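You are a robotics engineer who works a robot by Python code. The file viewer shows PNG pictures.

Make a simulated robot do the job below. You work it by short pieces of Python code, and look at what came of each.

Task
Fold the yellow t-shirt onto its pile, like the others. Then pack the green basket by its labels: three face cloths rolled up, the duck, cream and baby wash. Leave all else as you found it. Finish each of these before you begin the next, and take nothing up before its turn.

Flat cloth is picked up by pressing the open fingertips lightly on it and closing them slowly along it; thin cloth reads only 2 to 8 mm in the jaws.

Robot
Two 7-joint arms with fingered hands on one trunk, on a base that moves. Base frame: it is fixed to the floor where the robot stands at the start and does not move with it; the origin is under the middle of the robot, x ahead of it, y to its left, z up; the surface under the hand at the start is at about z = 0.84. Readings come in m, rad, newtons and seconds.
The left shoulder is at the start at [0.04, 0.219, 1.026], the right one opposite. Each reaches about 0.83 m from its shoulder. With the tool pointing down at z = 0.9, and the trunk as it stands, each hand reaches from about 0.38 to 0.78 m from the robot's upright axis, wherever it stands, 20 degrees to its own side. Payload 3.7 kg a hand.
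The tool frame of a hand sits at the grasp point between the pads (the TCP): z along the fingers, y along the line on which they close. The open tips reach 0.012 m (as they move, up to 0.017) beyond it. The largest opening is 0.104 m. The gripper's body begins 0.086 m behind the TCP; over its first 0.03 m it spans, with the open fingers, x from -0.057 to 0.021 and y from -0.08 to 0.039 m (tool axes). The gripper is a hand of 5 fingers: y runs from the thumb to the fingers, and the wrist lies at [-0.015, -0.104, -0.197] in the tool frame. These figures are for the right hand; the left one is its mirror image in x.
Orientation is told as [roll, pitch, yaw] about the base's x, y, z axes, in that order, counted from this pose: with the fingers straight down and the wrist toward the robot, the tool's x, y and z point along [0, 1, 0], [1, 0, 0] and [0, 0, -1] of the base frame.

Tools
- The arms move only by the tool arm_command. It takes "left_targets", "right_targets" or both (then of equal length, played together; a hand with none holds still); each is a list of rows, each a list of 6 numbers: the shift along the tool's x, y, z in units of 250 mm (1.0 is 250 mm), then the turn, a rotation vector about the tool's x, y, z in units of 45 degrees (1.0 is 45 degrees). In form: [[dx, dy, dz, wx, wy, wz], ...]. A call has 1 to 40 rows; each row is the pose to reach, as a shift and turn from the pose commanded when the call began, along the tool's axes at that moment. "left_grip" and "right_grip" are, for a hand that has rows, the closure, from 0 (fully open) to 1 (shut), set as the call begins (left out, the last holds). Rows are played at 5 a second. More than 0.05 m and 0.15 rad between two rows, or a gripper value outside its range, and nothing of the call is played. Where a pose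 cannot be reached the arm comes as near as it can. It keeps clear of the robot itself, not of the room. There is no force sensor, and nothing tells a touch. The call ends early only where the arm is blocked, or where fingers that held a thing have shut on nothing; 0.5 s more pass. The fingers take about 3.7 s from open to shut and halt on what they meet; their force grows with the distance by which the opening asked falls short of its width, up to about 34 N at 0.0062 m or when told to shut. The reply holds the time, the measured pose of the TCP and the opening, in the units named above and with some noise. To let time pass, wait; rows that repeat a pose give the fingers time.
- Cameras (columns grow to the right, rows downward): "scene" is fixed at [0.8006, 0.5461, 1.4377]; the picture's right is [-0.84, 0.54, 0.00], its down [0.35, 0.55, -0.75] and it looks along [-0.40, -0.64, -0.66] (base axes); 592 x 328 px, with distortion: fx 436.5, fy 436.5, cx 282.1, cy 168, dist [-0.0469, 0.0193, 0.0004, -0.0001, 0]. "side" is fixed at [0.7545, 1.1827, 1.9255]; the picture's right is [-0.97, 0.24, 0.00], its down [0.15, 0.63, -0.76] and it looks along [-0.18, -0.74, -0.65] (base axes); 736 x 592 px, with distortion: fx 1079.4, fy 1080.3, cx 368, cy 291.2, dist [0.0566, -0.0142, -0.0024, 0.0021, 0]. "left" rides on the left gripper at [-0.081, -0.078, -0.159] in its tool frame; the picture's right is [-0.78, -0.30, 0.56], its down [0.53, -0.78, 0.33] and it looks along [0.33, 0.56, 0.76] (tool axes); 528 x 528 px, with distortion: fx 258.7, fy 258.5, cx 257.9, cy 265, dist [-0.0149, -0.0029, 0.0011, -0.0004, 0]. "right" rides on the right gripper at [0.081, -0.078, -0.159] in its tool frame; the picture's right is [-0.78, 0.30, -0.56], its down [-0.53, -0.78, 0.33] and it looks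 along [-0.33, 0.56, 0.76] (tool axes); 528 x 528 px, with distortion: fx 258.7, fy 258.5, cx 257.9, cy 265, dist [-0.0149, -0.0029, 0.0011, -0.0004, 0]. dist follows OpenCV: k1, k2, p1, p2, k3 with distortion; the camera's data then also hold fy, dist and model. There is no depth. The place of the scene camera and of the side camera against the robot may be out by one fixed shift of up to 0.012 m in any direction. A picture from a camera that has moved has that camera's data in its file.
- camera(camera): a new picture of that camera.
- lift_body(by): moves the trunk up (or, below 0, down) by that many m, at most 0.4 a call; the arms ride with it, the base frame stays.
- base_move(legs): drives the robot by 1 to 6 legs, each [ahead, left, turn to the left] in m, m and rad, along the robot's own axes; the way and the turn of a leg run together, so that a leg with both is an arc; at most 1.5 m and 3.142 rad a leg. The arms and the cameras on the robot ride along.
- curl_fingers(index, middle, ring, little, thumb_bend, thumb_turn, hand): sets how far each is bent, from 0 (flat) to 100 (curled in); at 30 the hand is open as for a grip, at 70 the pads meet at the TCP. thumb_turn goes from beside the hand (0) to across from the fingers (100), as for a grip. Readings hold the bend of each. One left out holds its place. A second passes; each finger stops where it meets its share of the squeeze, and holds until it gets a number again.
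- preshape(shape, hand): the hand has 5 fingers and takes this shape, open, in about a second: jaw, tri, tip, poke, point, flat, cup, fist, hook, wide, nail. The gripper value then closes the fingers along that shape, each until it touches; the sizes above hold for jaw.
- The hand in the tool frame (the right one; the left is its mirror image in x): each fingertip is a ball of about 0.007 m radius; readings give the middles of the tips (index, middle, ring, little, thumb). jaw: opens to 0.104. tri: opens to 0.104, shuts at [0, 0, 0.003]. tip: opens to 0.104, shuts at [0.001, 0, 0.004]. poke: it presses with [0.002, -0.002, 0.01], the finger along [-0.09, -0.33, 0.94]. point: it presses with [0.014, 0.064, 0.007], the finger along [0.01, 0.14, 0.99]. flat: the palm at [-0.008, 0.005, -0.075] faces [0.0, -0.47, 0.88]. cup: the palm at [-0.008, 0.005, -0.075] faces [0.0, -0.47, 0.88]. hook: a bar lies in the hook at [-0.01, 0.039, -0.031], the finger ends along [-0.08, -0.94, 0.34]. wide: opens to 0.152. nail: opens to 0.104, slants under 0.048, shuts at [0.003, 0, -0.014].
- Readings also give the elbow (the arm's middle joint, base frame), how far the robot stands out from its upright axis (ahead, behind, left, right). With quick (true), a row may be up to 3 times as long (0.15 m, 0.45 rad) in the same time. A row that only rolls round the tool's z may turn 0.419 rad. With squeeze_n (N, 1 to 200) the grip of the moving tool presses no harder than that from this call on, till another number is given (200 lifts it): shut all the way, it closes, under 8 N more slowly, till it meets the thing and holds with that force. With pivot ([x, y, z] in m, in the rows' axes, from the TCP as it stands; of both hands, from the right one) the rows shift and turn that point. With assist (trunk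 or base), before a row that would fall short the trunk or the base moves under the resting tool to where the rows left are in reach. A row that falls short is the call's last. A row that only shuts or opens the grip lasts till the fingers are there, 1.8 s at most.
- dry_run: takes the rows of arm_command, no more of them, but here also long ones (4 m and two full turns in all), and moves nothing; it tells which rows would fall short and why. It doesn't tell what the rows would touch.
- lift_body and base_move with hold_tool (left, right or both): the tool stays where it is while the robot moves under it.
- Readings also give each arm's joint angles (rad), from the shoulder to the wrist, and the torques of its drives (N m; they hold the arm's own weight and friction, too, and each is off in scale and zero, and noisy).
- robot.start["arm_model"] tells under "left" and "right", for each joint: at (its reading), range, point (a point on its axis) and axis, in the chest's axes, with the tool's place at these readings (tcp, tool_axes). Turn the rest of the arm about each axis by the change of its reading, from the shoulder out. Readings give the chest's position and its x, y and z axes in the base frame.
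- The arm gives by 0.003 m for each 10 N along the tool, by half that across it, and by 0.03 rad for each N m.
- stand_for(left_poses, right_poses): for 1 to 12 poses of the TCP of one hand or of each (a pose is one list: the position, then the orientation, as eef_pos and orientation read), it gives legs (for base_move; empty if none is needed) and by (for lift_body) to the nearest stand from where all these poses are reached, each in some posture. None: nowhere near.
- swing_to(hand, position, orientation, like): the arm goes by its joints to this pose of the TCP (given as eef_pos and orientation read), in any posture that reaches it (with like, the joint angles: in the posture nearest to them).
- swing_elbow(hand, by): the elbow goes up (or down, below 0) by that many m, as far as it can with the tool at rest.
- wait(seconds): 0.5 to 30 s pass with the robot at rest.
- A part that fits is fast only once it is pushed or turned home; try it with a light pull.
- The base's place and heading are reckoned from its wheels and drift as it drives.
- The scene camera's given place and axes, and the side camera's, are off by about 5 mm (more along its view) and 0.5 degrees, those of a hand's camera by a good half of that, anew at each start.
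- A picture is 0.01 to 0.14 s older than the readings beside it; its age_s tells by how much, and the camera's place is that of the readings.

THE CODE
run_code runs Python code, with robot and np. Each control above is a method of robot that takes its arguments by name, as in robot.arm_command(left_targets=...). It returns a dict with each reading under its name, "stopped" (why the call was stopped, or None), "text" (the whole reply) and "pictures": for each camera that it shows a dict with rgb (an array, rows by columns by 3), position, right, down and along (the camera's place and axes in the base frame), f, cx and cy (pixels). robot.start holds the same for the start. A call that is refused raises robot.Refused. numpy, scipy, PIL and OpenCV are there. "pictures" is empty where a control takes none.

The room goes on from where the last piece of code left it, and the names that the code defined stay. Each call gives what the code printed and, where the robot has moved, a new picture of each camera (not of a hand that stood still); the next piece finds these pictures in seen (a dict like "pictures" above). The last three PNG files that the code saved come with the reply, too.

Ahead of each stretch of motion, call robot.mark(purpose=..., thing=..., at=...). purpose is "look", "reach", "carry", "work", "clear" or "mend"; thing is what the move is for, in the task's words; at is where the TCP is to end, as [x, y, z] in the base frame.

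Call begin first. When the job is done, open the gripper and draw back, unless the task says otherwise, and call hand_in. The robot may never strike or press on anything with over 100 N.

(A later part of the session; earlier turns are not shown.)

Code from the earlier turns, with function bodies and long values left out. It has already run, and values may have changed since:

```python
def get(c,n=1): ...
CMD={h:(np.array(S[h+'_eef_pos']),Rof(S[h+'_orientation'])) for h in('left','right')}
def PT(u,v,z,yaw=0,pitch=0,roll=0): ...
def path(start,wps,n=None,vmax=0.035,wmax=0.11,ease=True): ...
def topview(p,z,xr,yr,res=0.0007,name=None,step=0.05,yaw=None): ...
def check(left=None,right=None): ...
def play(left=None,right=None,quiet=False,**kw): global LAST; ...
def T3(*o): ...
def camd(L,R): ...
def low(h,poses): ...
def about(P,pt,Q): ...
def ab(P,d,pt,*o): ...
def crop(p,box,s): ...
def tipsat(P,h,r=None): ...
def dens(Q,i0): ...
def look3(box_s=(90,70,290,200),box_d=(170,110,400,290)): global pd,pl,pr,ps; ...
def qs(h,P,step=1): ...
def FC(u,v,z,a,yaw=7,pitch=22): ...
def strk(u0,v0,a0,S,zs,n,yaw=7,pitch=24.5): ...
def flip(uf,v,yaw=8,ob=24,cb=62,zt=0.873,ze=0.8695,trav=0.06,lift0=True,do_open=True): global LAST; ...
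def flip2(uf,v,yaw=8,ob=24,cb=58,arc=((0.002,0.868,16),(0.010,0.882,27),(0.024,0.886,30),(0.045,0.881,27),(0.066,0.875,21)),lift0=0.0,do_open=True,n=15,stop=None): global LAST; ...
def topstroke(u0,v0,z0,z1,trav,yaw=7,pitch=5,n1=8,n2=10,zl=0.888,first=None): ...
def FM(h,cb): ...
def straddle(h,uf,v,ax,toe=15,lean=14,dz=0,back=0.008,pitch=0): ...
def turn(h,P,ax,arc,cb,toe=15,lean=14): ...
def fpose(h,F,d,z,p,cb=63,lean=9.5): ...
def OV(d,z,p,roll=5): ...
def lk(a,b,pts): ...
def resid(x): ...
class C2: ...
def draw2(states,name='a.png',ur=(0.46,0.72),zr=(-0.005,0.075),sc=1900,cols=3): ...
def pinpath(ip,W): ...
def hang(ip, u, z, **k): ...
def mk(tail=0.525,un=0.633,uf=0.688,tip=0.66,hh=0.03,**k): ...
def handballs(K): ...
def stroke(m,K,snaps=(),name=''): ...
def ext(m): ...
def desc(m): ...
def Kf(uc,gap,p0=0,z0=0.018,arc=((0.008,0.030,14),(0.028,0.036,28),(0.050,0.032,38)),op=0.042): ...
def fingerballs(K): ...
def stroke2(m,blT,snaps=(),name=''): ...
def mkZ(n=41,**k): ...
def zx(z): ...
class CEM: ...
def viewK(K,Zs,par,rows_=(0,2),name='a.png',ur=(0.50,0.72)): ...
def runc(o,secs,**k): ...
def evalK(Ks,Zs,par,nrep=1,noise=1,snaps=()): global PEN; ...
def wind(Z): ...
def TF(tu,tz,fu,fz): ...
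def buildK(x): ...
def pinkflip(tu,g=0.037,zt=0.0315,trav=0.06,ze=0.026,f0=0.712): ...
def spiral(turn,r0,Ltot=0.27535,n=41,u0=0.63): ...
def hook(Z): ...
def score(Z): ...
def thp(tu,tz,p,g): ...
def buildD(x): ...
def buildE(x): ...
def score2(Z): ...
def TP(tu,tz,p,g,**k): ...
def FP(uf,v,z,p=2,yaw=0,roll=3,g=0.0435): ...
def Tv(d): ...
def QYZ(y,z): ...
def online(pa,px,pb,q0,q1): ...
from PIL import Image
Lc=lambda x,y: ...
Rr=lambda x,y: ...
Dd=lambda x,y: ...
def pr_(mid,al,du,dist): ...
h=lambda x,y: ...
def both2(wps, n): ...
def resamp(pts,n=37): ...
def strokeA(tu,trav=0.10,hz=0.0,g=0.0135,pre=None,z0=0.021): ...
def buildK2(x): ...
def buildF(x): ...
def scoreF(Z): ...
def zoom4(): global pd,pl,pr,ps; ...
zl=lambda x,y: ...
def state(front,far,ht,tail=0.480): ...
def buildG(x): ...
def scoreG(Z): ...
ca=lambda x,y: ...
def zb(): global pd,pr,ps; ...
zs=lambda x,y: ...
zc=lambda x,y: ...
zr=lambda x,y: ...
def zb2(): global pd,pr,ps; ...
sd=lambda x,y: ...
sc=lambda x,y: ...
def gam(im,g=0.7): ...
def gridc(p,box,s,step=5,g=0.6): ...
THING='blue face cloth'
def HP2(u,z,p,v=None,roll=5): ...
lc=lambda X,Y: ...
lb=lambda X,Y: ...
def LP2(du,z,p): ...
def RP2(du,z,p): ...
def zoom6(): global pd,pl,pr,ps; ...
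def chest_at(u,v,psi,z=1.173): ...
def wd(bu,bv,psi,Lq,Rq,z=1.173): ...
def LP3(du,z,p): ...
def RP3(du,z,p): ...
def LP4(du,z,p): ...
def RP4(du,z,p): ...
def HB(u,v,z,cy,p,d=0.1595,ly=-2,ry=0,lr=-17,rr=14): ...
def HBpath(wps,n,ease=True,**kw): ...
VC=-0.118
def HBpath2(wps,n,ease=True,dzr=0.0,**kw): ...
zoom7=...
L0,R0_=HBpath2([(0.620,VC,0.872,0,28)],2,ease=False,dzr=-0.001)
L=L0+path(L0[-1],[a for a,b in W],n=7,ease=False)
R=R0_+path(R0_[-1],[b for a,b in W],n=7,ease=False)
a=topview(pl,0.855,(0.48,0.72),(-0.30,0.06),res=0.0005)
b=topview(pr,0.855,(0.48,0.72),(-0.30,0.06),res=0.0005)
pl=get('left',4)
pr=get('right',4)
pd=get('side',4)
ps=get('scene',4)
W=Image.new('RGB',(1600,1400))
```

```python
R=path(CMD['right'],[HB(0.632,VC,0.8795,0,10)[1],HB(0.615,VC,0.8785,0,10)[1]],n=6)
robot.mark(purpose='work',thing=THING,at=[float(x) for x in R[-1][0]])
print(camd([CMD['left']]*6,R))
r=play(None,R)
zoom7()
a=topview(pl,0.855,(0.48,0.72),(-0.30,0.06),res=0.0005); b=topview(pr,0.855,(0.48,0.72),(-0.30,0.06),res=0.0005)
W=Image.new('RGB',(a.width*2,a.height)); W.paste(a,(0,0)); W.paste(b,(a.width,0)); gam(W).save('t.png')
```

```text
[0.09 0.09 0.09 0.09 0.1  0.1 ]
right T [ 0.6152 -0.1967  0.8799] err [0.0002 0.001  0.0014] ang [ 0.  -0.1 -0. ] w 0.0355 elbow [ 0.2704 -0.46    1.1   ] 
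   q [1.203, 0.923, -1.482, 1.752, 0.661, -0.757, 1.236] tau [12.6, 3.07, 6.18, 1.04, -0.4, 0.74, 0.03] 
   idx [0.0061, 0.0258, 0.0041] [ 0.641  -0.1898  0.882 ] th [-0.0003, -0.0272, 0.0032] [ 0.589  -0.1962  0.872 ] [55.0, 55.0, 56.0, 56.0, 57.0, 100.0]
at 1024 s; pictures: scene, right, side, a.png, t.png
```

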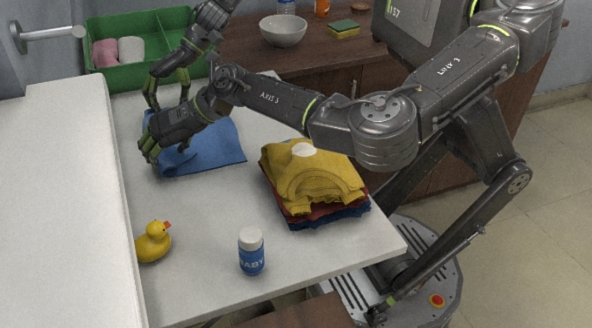

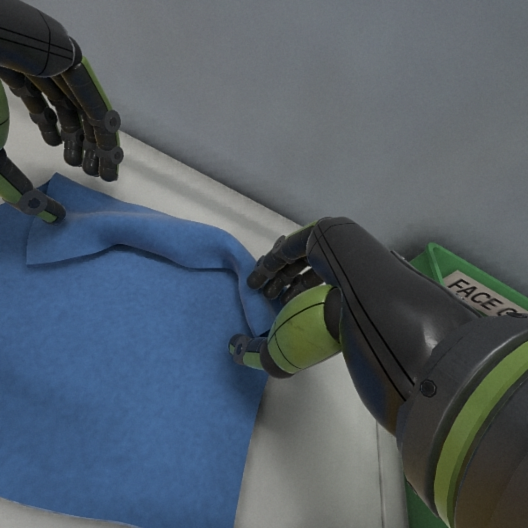

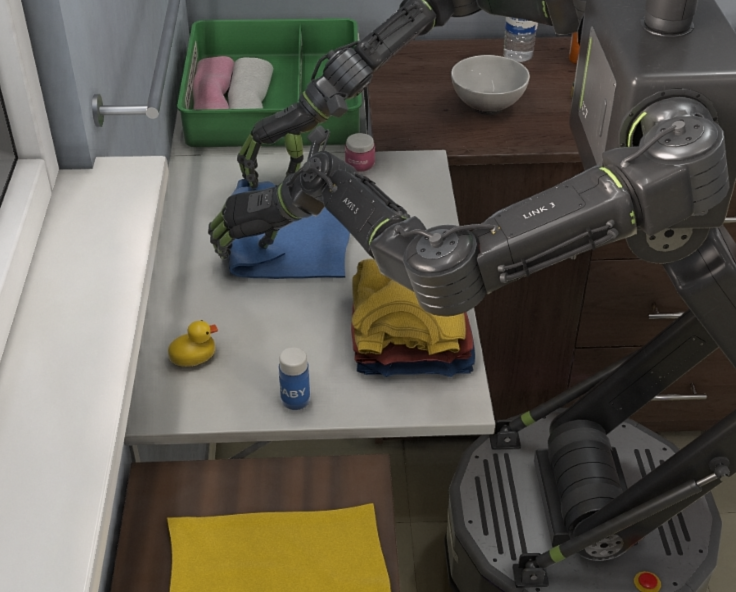

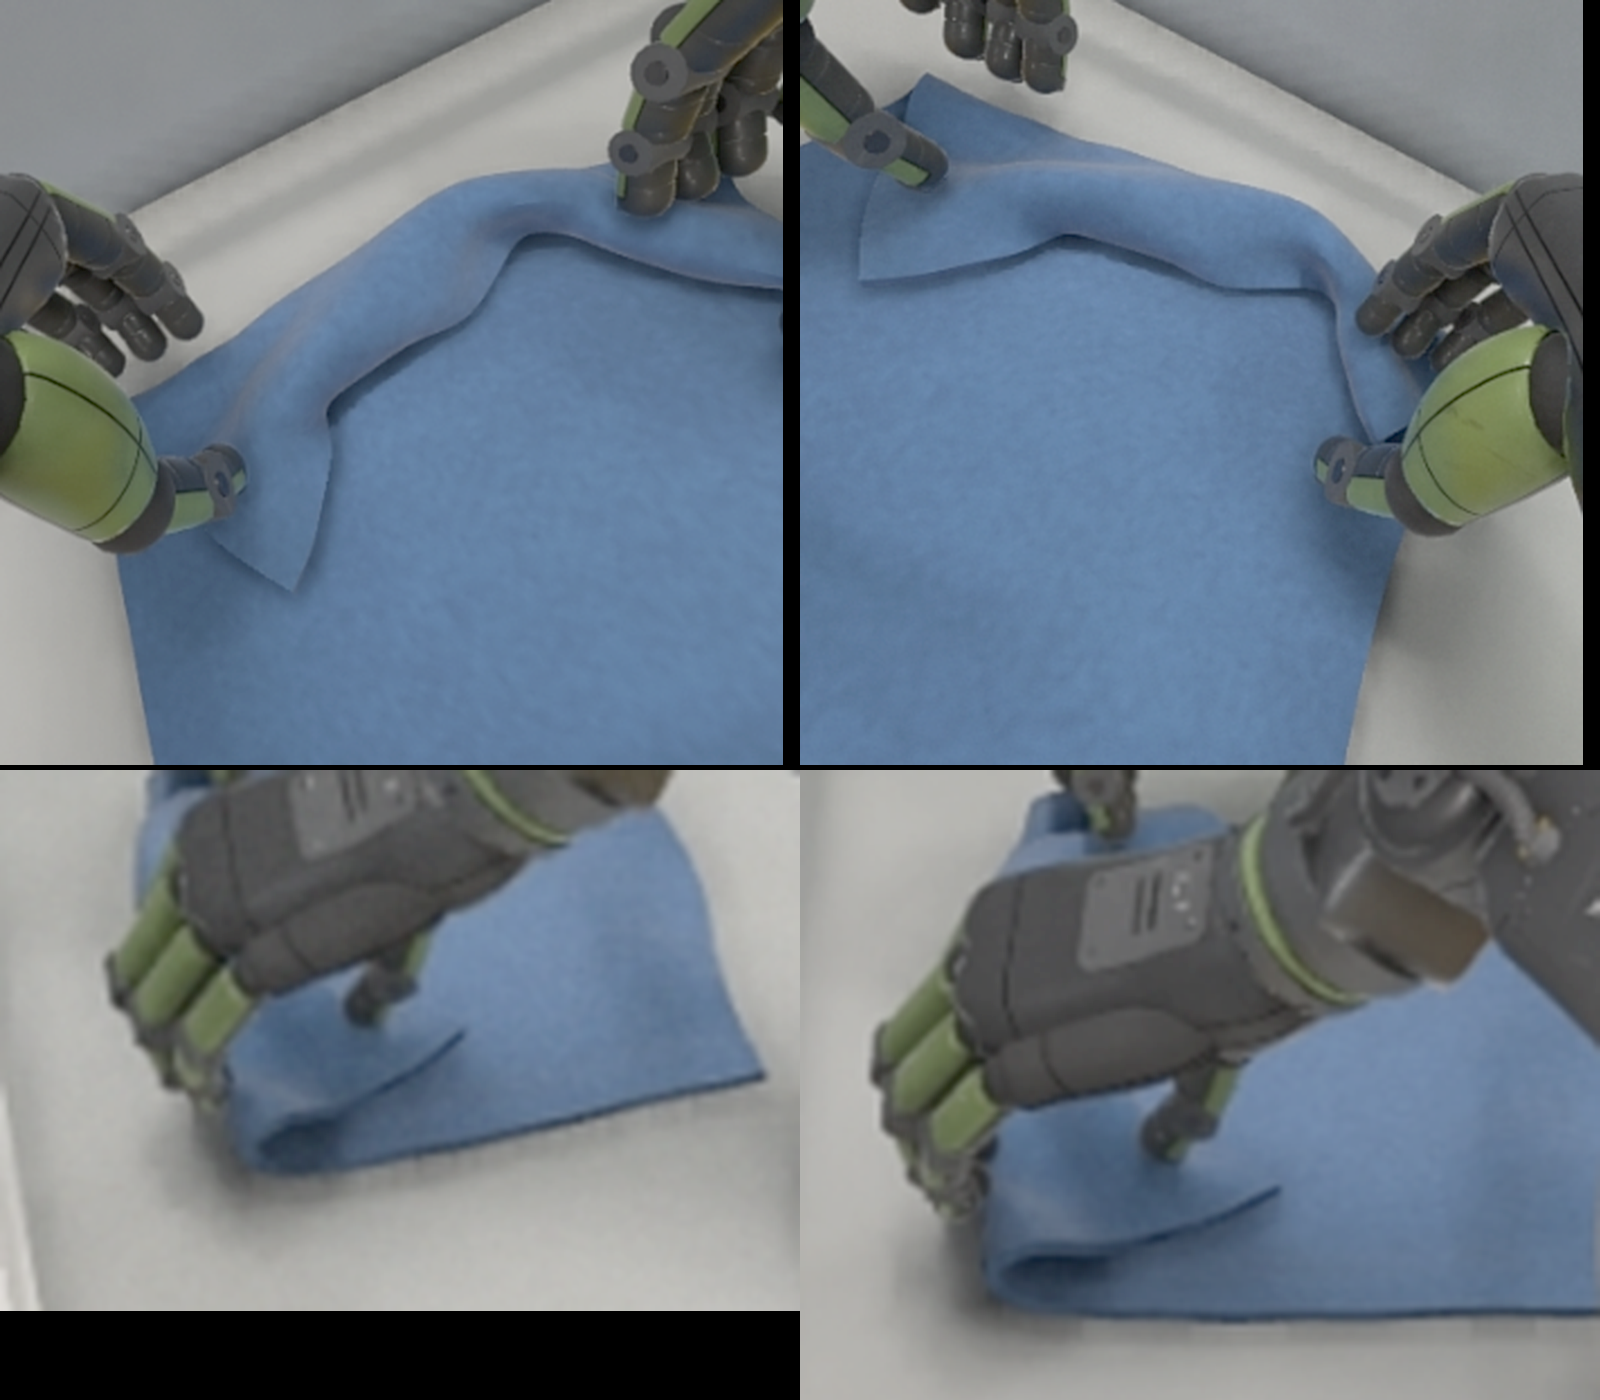

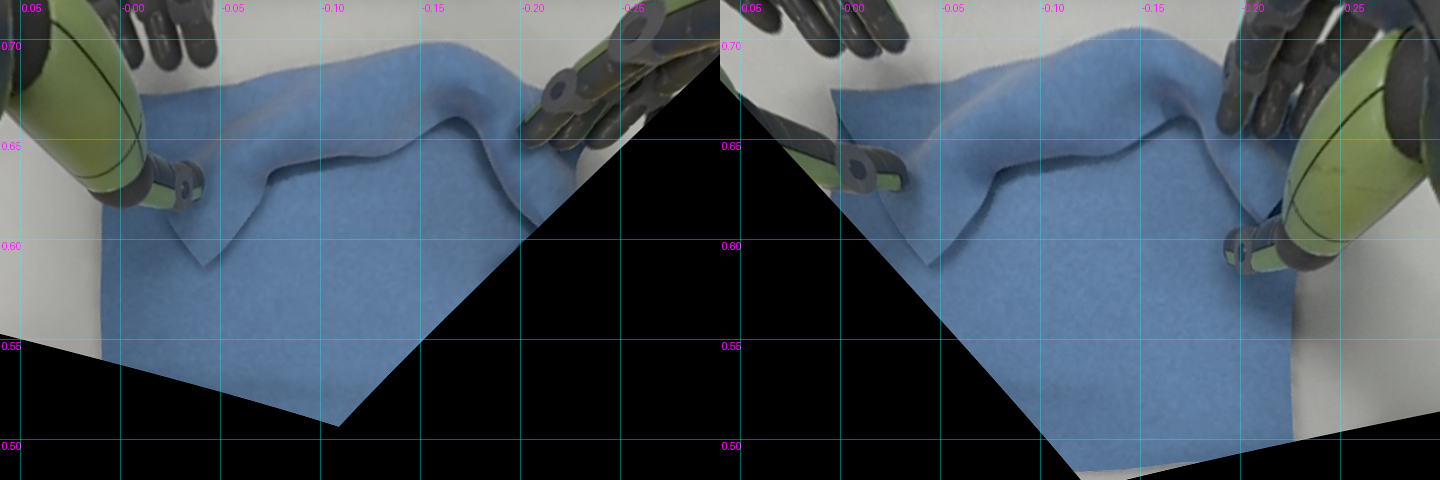

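```python
R=path(CMD['right'],[HB(0.620,VC,0.8945,0,8)[1]],n=4)
r=play(None,R,right_grip=0.58)
zoom7()
a=topview(pl,0.855,(0.48,0.72),(-0.30,0.06),res=0.0005); b=topview(pr,0.855,(0.48,0.72),(-0.30,0.06),res=0.0005)
W=Image.new('RGB',(a.width*2,a.height)); W.paste(a,(0,0)); W.paste(b,(a.width,0)); gam(W).save('t.png')
```

```text
right T [ 0.6205 -0.1965  0.895 ] err [0.0005 0.0013 0.0005] ang [-0.  -0.1  0. ] w 0.0437 elbow [ 0.277  -0.4575  1.1099] 
   q [1.257, 0.909, -1.482, 1.728, 0.777, -0.794, 1.166] tau [13.28, 2.11, 6.34, 0.71, -0.4, 0.65, 0.01] 
   idx [0.0065, 0.0286, 0.0037] [ 0.6491 -0.1893  0.897 ] th [0.0006, -0.0301, 0.0031] [ 0.5911 -0.1951  0.8879] [53.0, 53.0, 53.0, 53.0, 54.0, 100.0]
at 1026 s; pictures: scene, right, side, a.png, t.png
```

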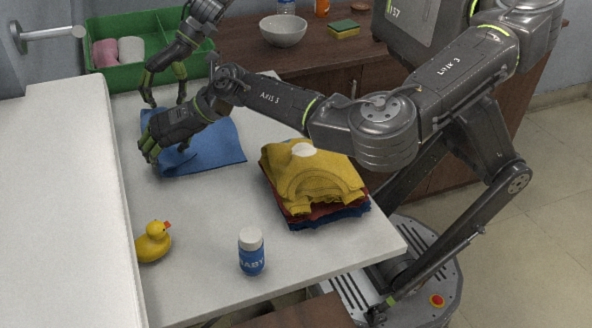

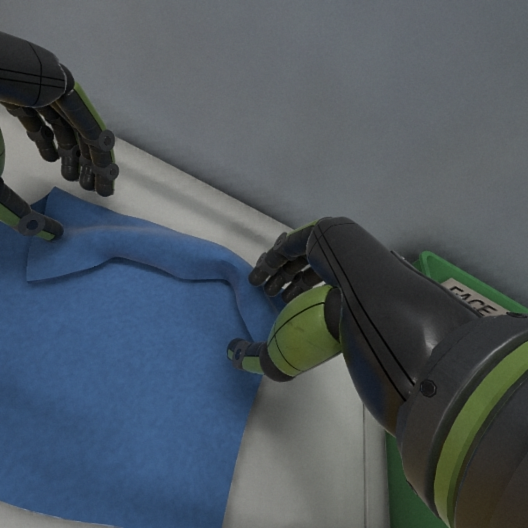

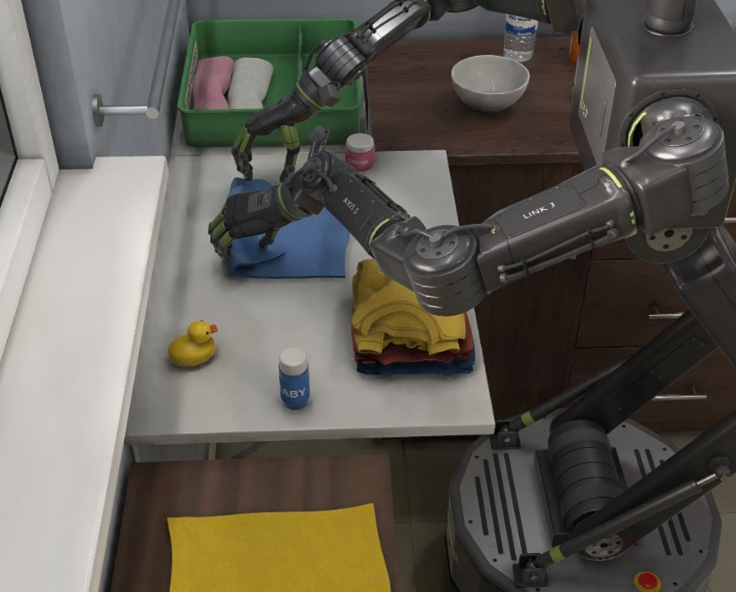

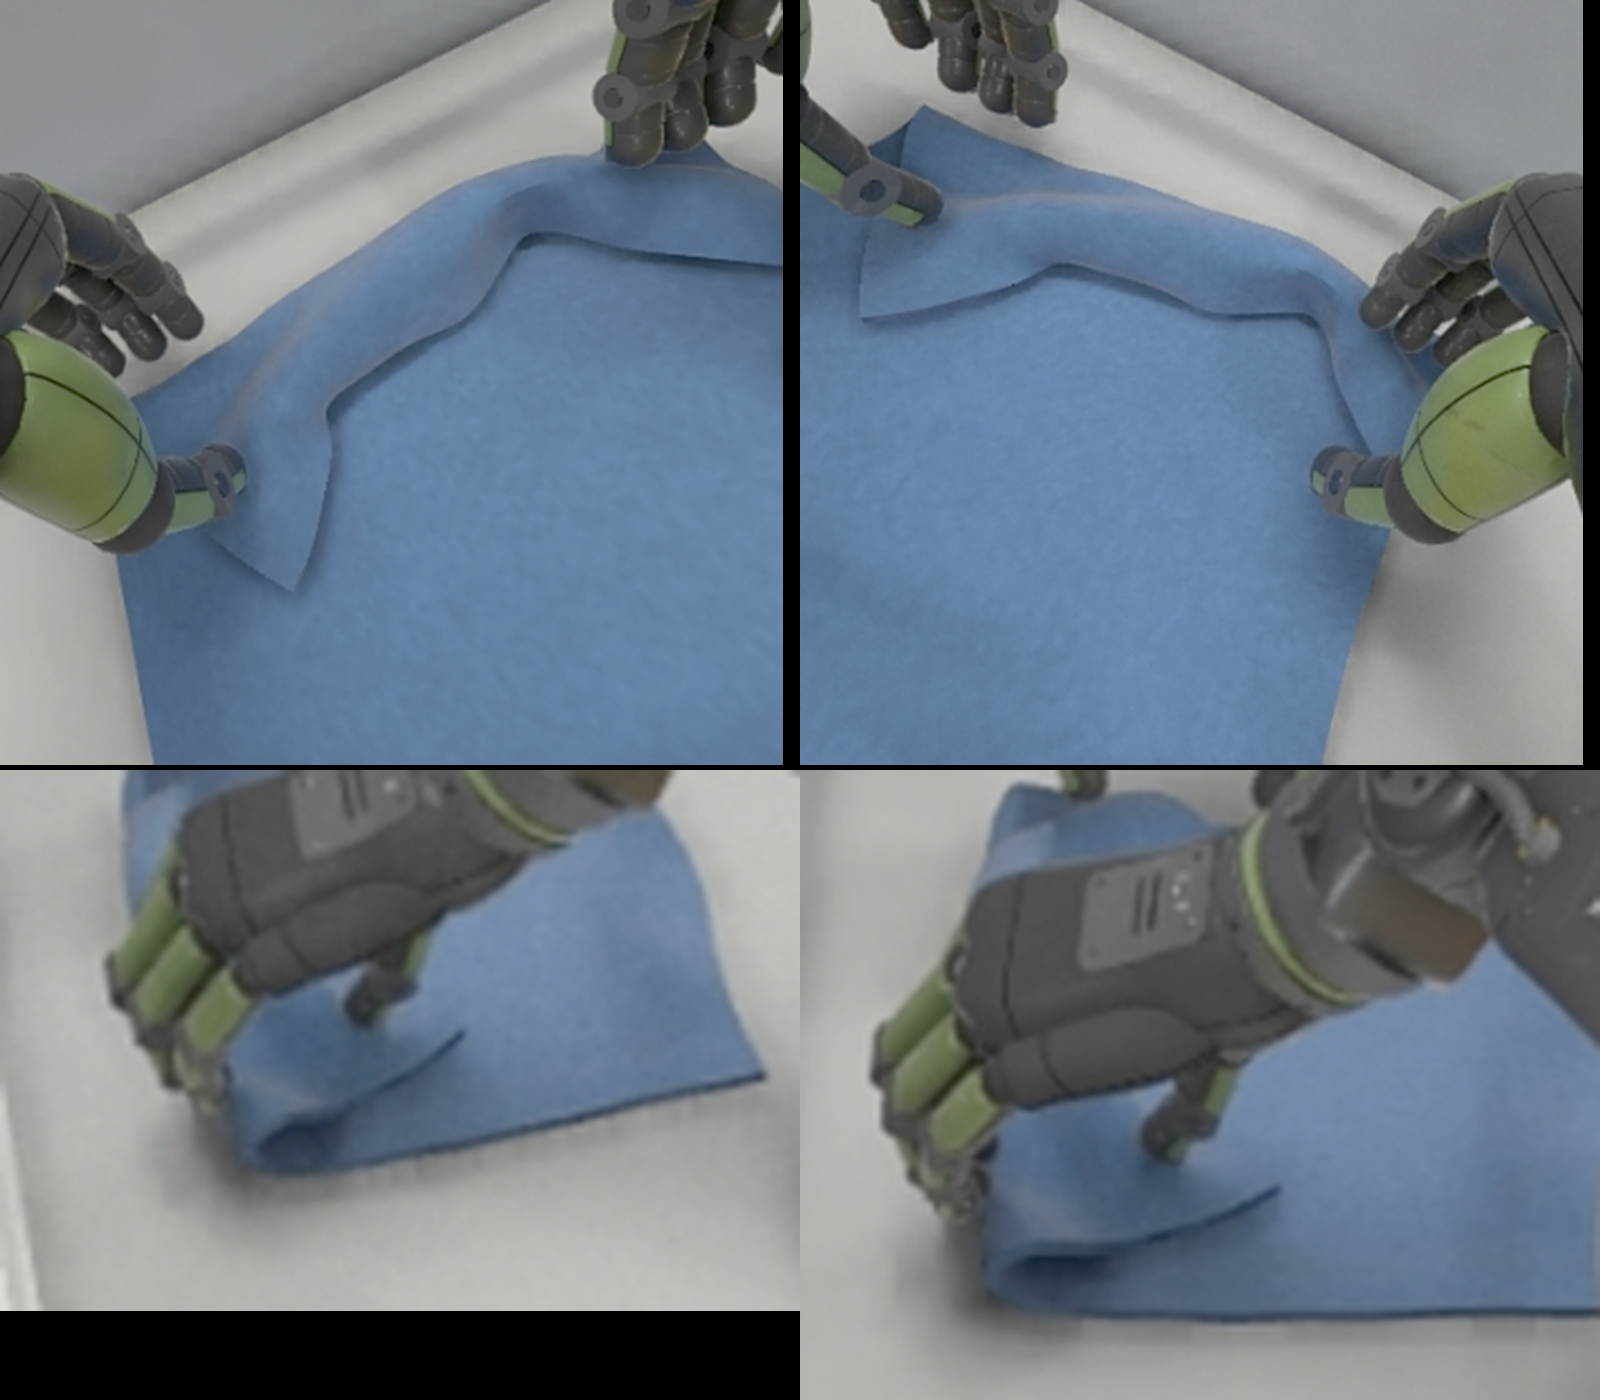

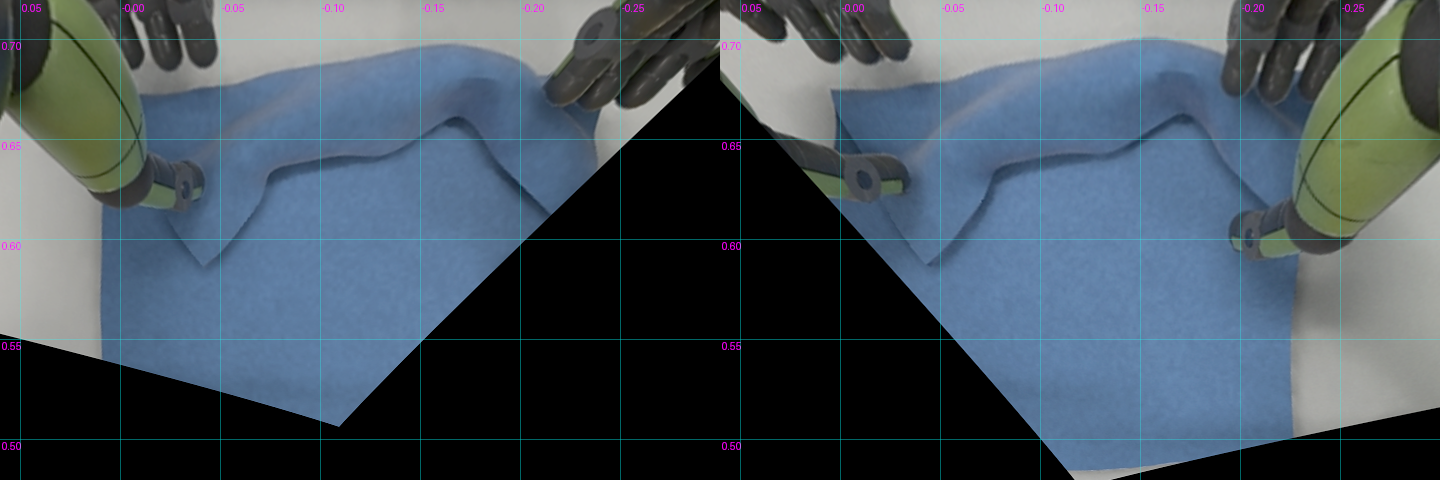

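```python
pl=get('left',4); pr=get('right',4); pd=get('side',4); ps=get('scene',4)
W=Image.new('RGB',(1600,1400))
W.paste(gridc(pl,(225,270,385,420),5,step=20),(0,0)); W.paste(gridc(pr,(0,170,160,320),5,step=20),(800,0))
W.paste(gridc(pl,(368,180,528,308),5,step=20),(0,760)); W.paste(gridc(pr,(160,235,320,363),5,step=20),(800,760))
gam(W,0.6).save('a.png')
print(T3((pl,310.5,402.5),(pr,27,281),(pd,284.5,253.5),(ps,197,153.5)))
```

```text
(array([ 0.589 , -0.0399,  0.8474]), [0.0011, 0.0016, 0.0003, 0.001])
at 1026 s; pictures: a.png
```

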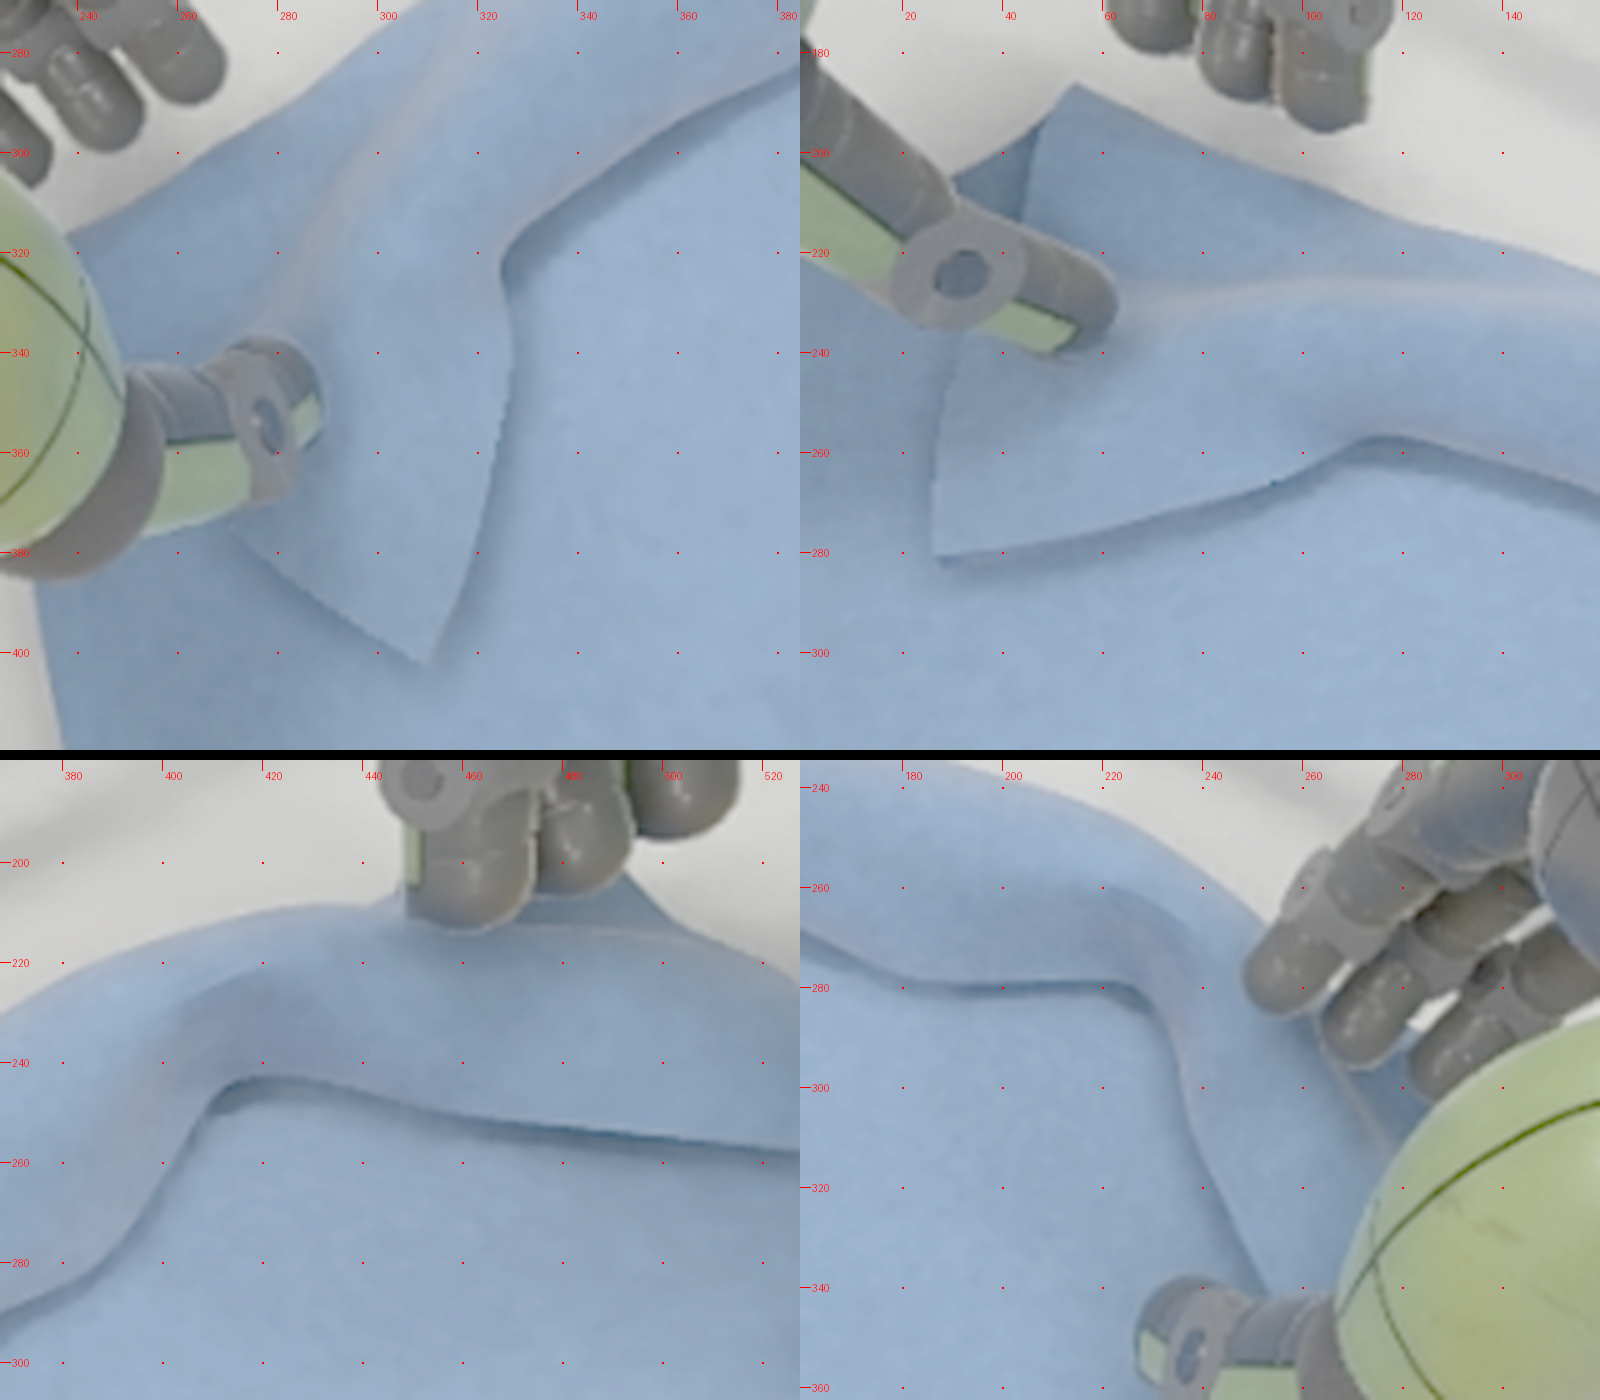

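```python
LS=PT(0.640,-0.0525,0.8615,15,3,-24); RS_=PT(0.652,-0.204,0.8605,-3,3,20)
L=path(CMD['left'],[PT(0.644,-0.041,0.893,3,8,-20),PT(0.640,-0.051,0.888,13,4,-24),LS],n=14)
R=path(CMD['right'],[PT(0.640,-0.202,0.897,-2,5,18),PT(0.651,-0.204,0.888,-3,3,20),RS_],n=14)
print(camd(L,R))
if check(L,R) and camd(L,R).min()>=0.09:
    robot.mark(purpose='reach',thing=THING,at=[float(x) for x in RS_[0]])
    r=play(L[:10],R[:10],left_grip=0.16,right_grip=0.16,squeeze_n=10)
    print(tipsat(LS,'left')); print(tipsat(RS_,'right'))
    print(tipsat(CMD['left'],'left')[4],tipsat(CMD['right'],'right')[4])
    zoom7()
    a=topview(pl,0.847,(0.52,0.74),(-0.30,0.06),res=0.0005); b=topview(pr,0.847,(0.52,0.74),(-0.30,0.06),res=0.0005)
    W=Image.new('RGB',(a.width*2,a.height)); W.paste(a,(0,0)); W.paste(b,(a.width,0)); gam(W).save('t.png')
```

```text
[0.1  0.1  0.1  0.1  0.1  0.1  0.1  0.1  0.1  0.1  0.1  0.1  0.1  0.09]
left elbow lowest [0.368  0.2662 1.0588] last [0.368  0.2662 1.0588] v range 0.2662 0.2918 wrist last [0.5062 0.0088 1.0298] maxerr 0.0000 q [ 1.19  0.22 -1.48  1.37  0.49 -1.07  1.75]
right elbow lowest [ 0.2961 -0.44    1.0958] last [ 0.2961 -0.44    1.0958] v range -0.4585 -0.44 wrist last [ 0.5341 -0.2794  1.035 ] maxerr 0.0000 q [ 1.23  0.82 -1.49  1.47  1.   -0.66  1.02]
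every row is in reach
left T [ 0.6397 -0.0487  0.8885] err [-0.0004  0.002  -0.0002] ang [-0.  -0.1  0. ] w 0.0869 elbow [0.3688 0.2801 1.0711] 
   q [1.225, 0.255, -1.461, 1.435, 0.518, -1.093, 1.698] tau [10.47, -1.36, 7.65, 2.21, -0.88, 0.4, -0.34] 
   idx [-0.0066, 0.051, 0.0032] [ 0.6909 -0.0449  0.8922] th [-0.0004, -0.052, 0.0023] [ 0.5894 -0.061   0.8826] [36.0, 36.0, 36.0, 38.0, 37.0, 98.0]
right T [ 0.6525 -0.2025  0.8817] err [0.001  0.0015 0.0008] ang [-0.1  0.  -0.2] w 0.0873 elbow [ 0.294  -0.4412  1.1092] 
   q [1.276, 0.836, -1.499, 1.503, 1.023, -0.7, 1.03] tau [13.85, 2.05, 6.14, 0.75, -0.3, 0.9, 0.03] 
   idx [0.0056, 0.0502, 0.0047] [ 0.7031 -0.1984  0.8818] th [-0.0002, -0.0524, 0.0029] [ 0.6005 -0.1988  0.8762] [37.0, 36.0, 36.0, 37.0, 36.0, 98.0]
[[ 0.6911 -0.0464  0.8639]
 [ 0.6869 -0.0308  0.8565]
 [ 0.6833 -0.0143  0.8516]
 [ 0.6778  0.003   0.8608]
 [ 0.5903 -0.0672  0.8568]]
[[ 0.7026 -0.1998  0.8606]
 [ 0.7021 -0.2157  0.8556]
 [ 0.7027 -0.2326  0.8532]
 [ 0.6997 -0.2516  0.8637]
 [ 0.5999 -0.2005  0.855 ]]
[ 0.5898 -0.0629  0.8828] [ 0.5995 -0.2005  0.8753]
at 1028 s; pictures: scene, right, left, side, a.png, t.png
```

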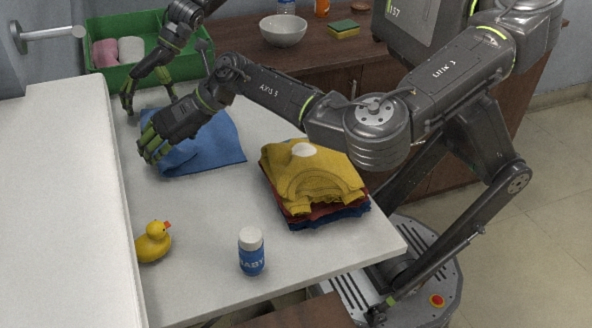

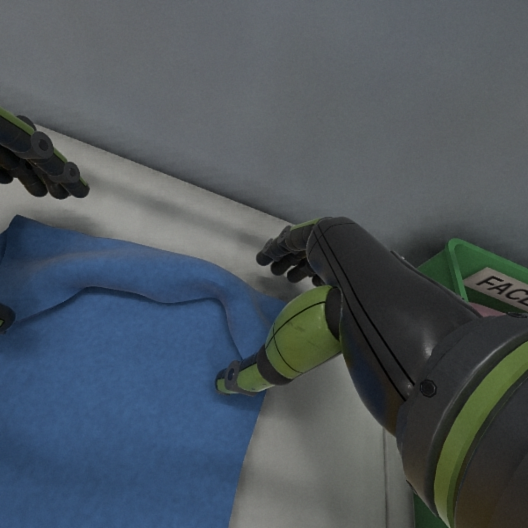

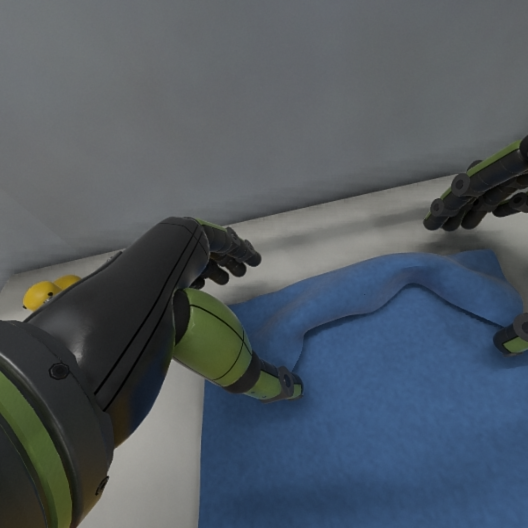

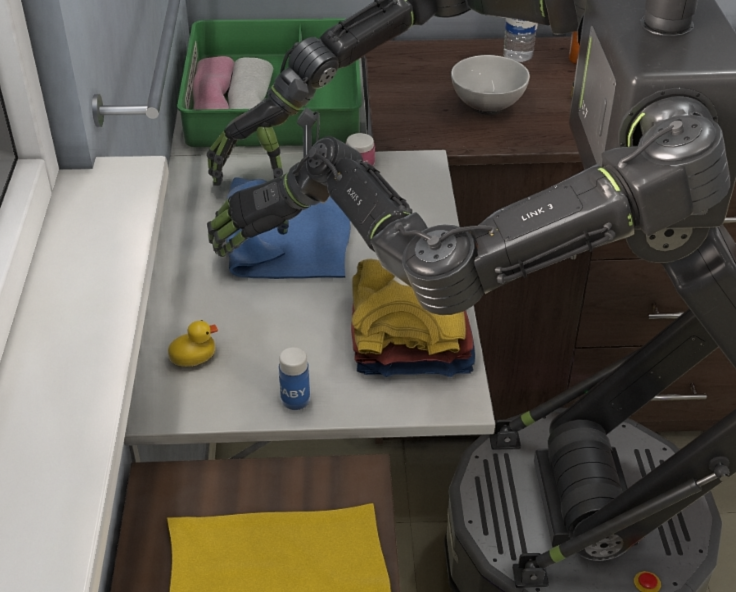

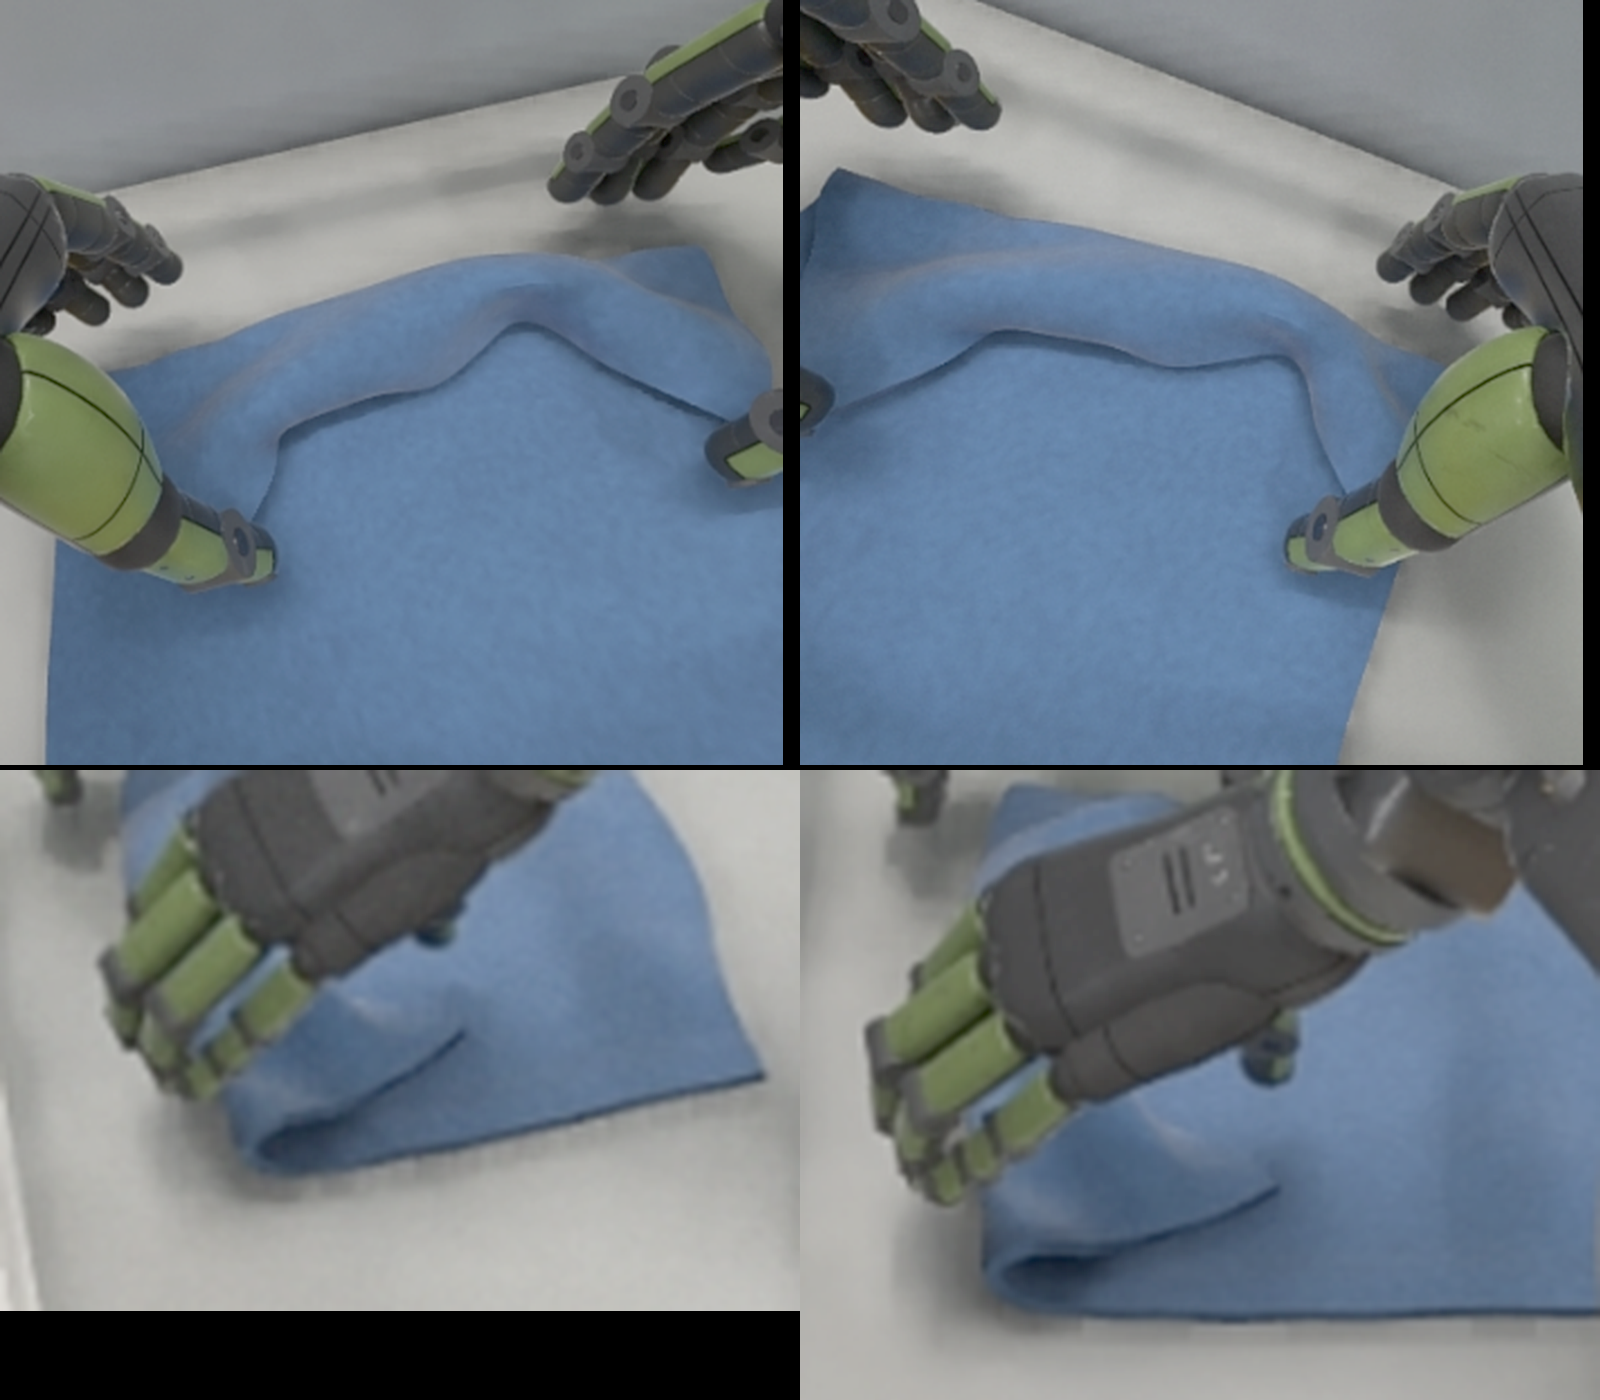

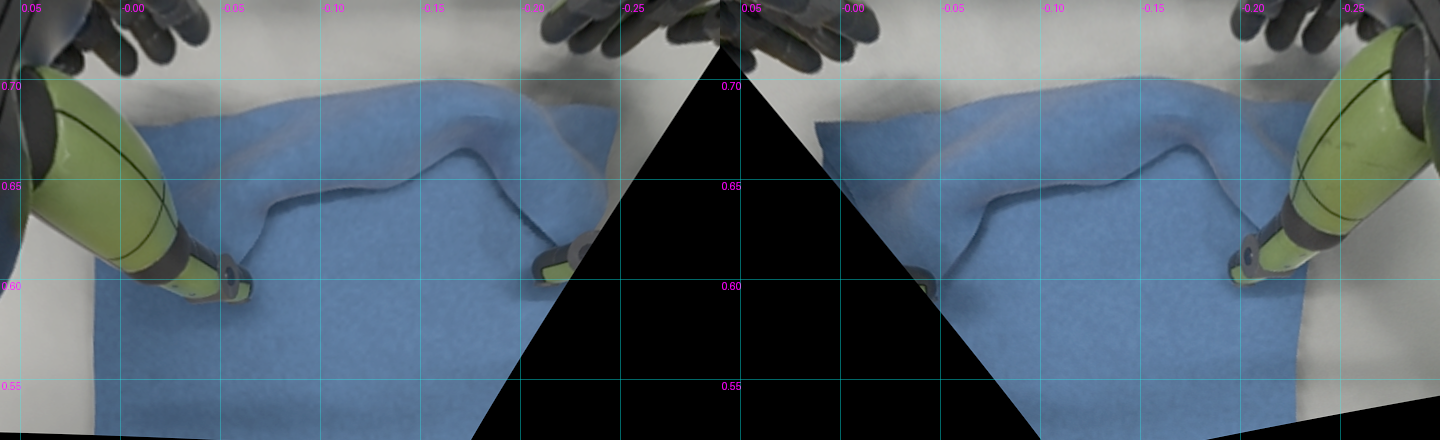

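```python
LS=PT(0.640,-0.0535,0.8602,15,3,-24); RS_=PT(0.652,-0.205,0.8598,-3,3,20)
L=path(CMD['left'],[LS],n=5); R=path(CMD['right'],[RS_],n=5)
r=play(L,R,quiet=True)
robot.mark(purpose='work',thing=THING,at=[float(x) for x in PT(0.668,-0.207,0.859)[0]])
LM=PT(0.652,-0.037,0.8595,11,2.5,-21); RM=PT(0.662,-0.206,0.8595,-2,3,18)
L=path(CMD['left'],[LM],n=8,ease=False); R=path(CMD['right'],[RM],n=8,ease=False)
print(camd(L,R))
r=play(L,R,left_grip=0.56,right_grip=0.56,squeeze_n=10)
print(tipsat(CMD['left'],'left')); print(tipsat(CMD['right'],'right'))
zoom7()
```

```text
[0.1 0.1 0.1 0.1 0.1 0.1 0.1 0.1]
left T [ 0.652  -0.0356  0.8593] err [-0.      0.0014 -0.0002] ang [0.2 0.1 0.1] w 0.0326 elbow [0.3687 0.274  1.0679] 
   q [1.222, 0.236, -1.491, 1.318, 0.583, -1.025, 1.607] tau [10.53, -1.27, 7.03, 2.27, -0.83, 0.28, -0.25] 
   idx [-0.0067, 0.0239, 0.0042] [ 0.6769 -0.0386  0.8588] th [-0.0006, -0.0219, 0.0028] [ 0.6309 -0.0413  0.856 ] [57.0, 58.0, 61.0, 61.0, 57.0, 100.0]
right T [ 0.6626 -0.2045  0.8605] err [0.0006 0.0015 0.001 ] ang [-0.1 -0.2 -0.1] w 0.0285 elbow [ 0.3012 -0.4314  1.1   ] 
   q [1.253, 0.792, -1.51, 1.422, 1.016, -0.67, 0.979] tau [13.69, 3.31, 5.49, 0.71, -0.15, 0.67, -0.02] 
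   idx [0.0062, 0.0178, 0.004] [ 0.6807 -0.198   0.8596] th [0.0009, -0.0249, 0.0028] [ 0.6379 -0.2018  0.8567] [61.0, 61.0, 65.0, 65.0, 57.0, 100.0]
[[ 0.677  -0.04    0.859 ]
 [ 0.6727 -0.0235  0.8525]
 [ 0.6665 -0.0077  0.8507]
 [ 0.6645  0.0108  0.8564]
 [ 0.6309 -0.0427  0.8561]]
[[ 0.6801 -0.1995  0.8585]
 [ 0.6809 -0.2156  0.8534]
 [ 0.6757 -0.2324  0.8503]
 [ 0.6768 -0.2515  0.8579]
 [ 0.6373 -0.2034  0.8558]]
at 1032 s; pictures: scene, right, left, side, a.png
```

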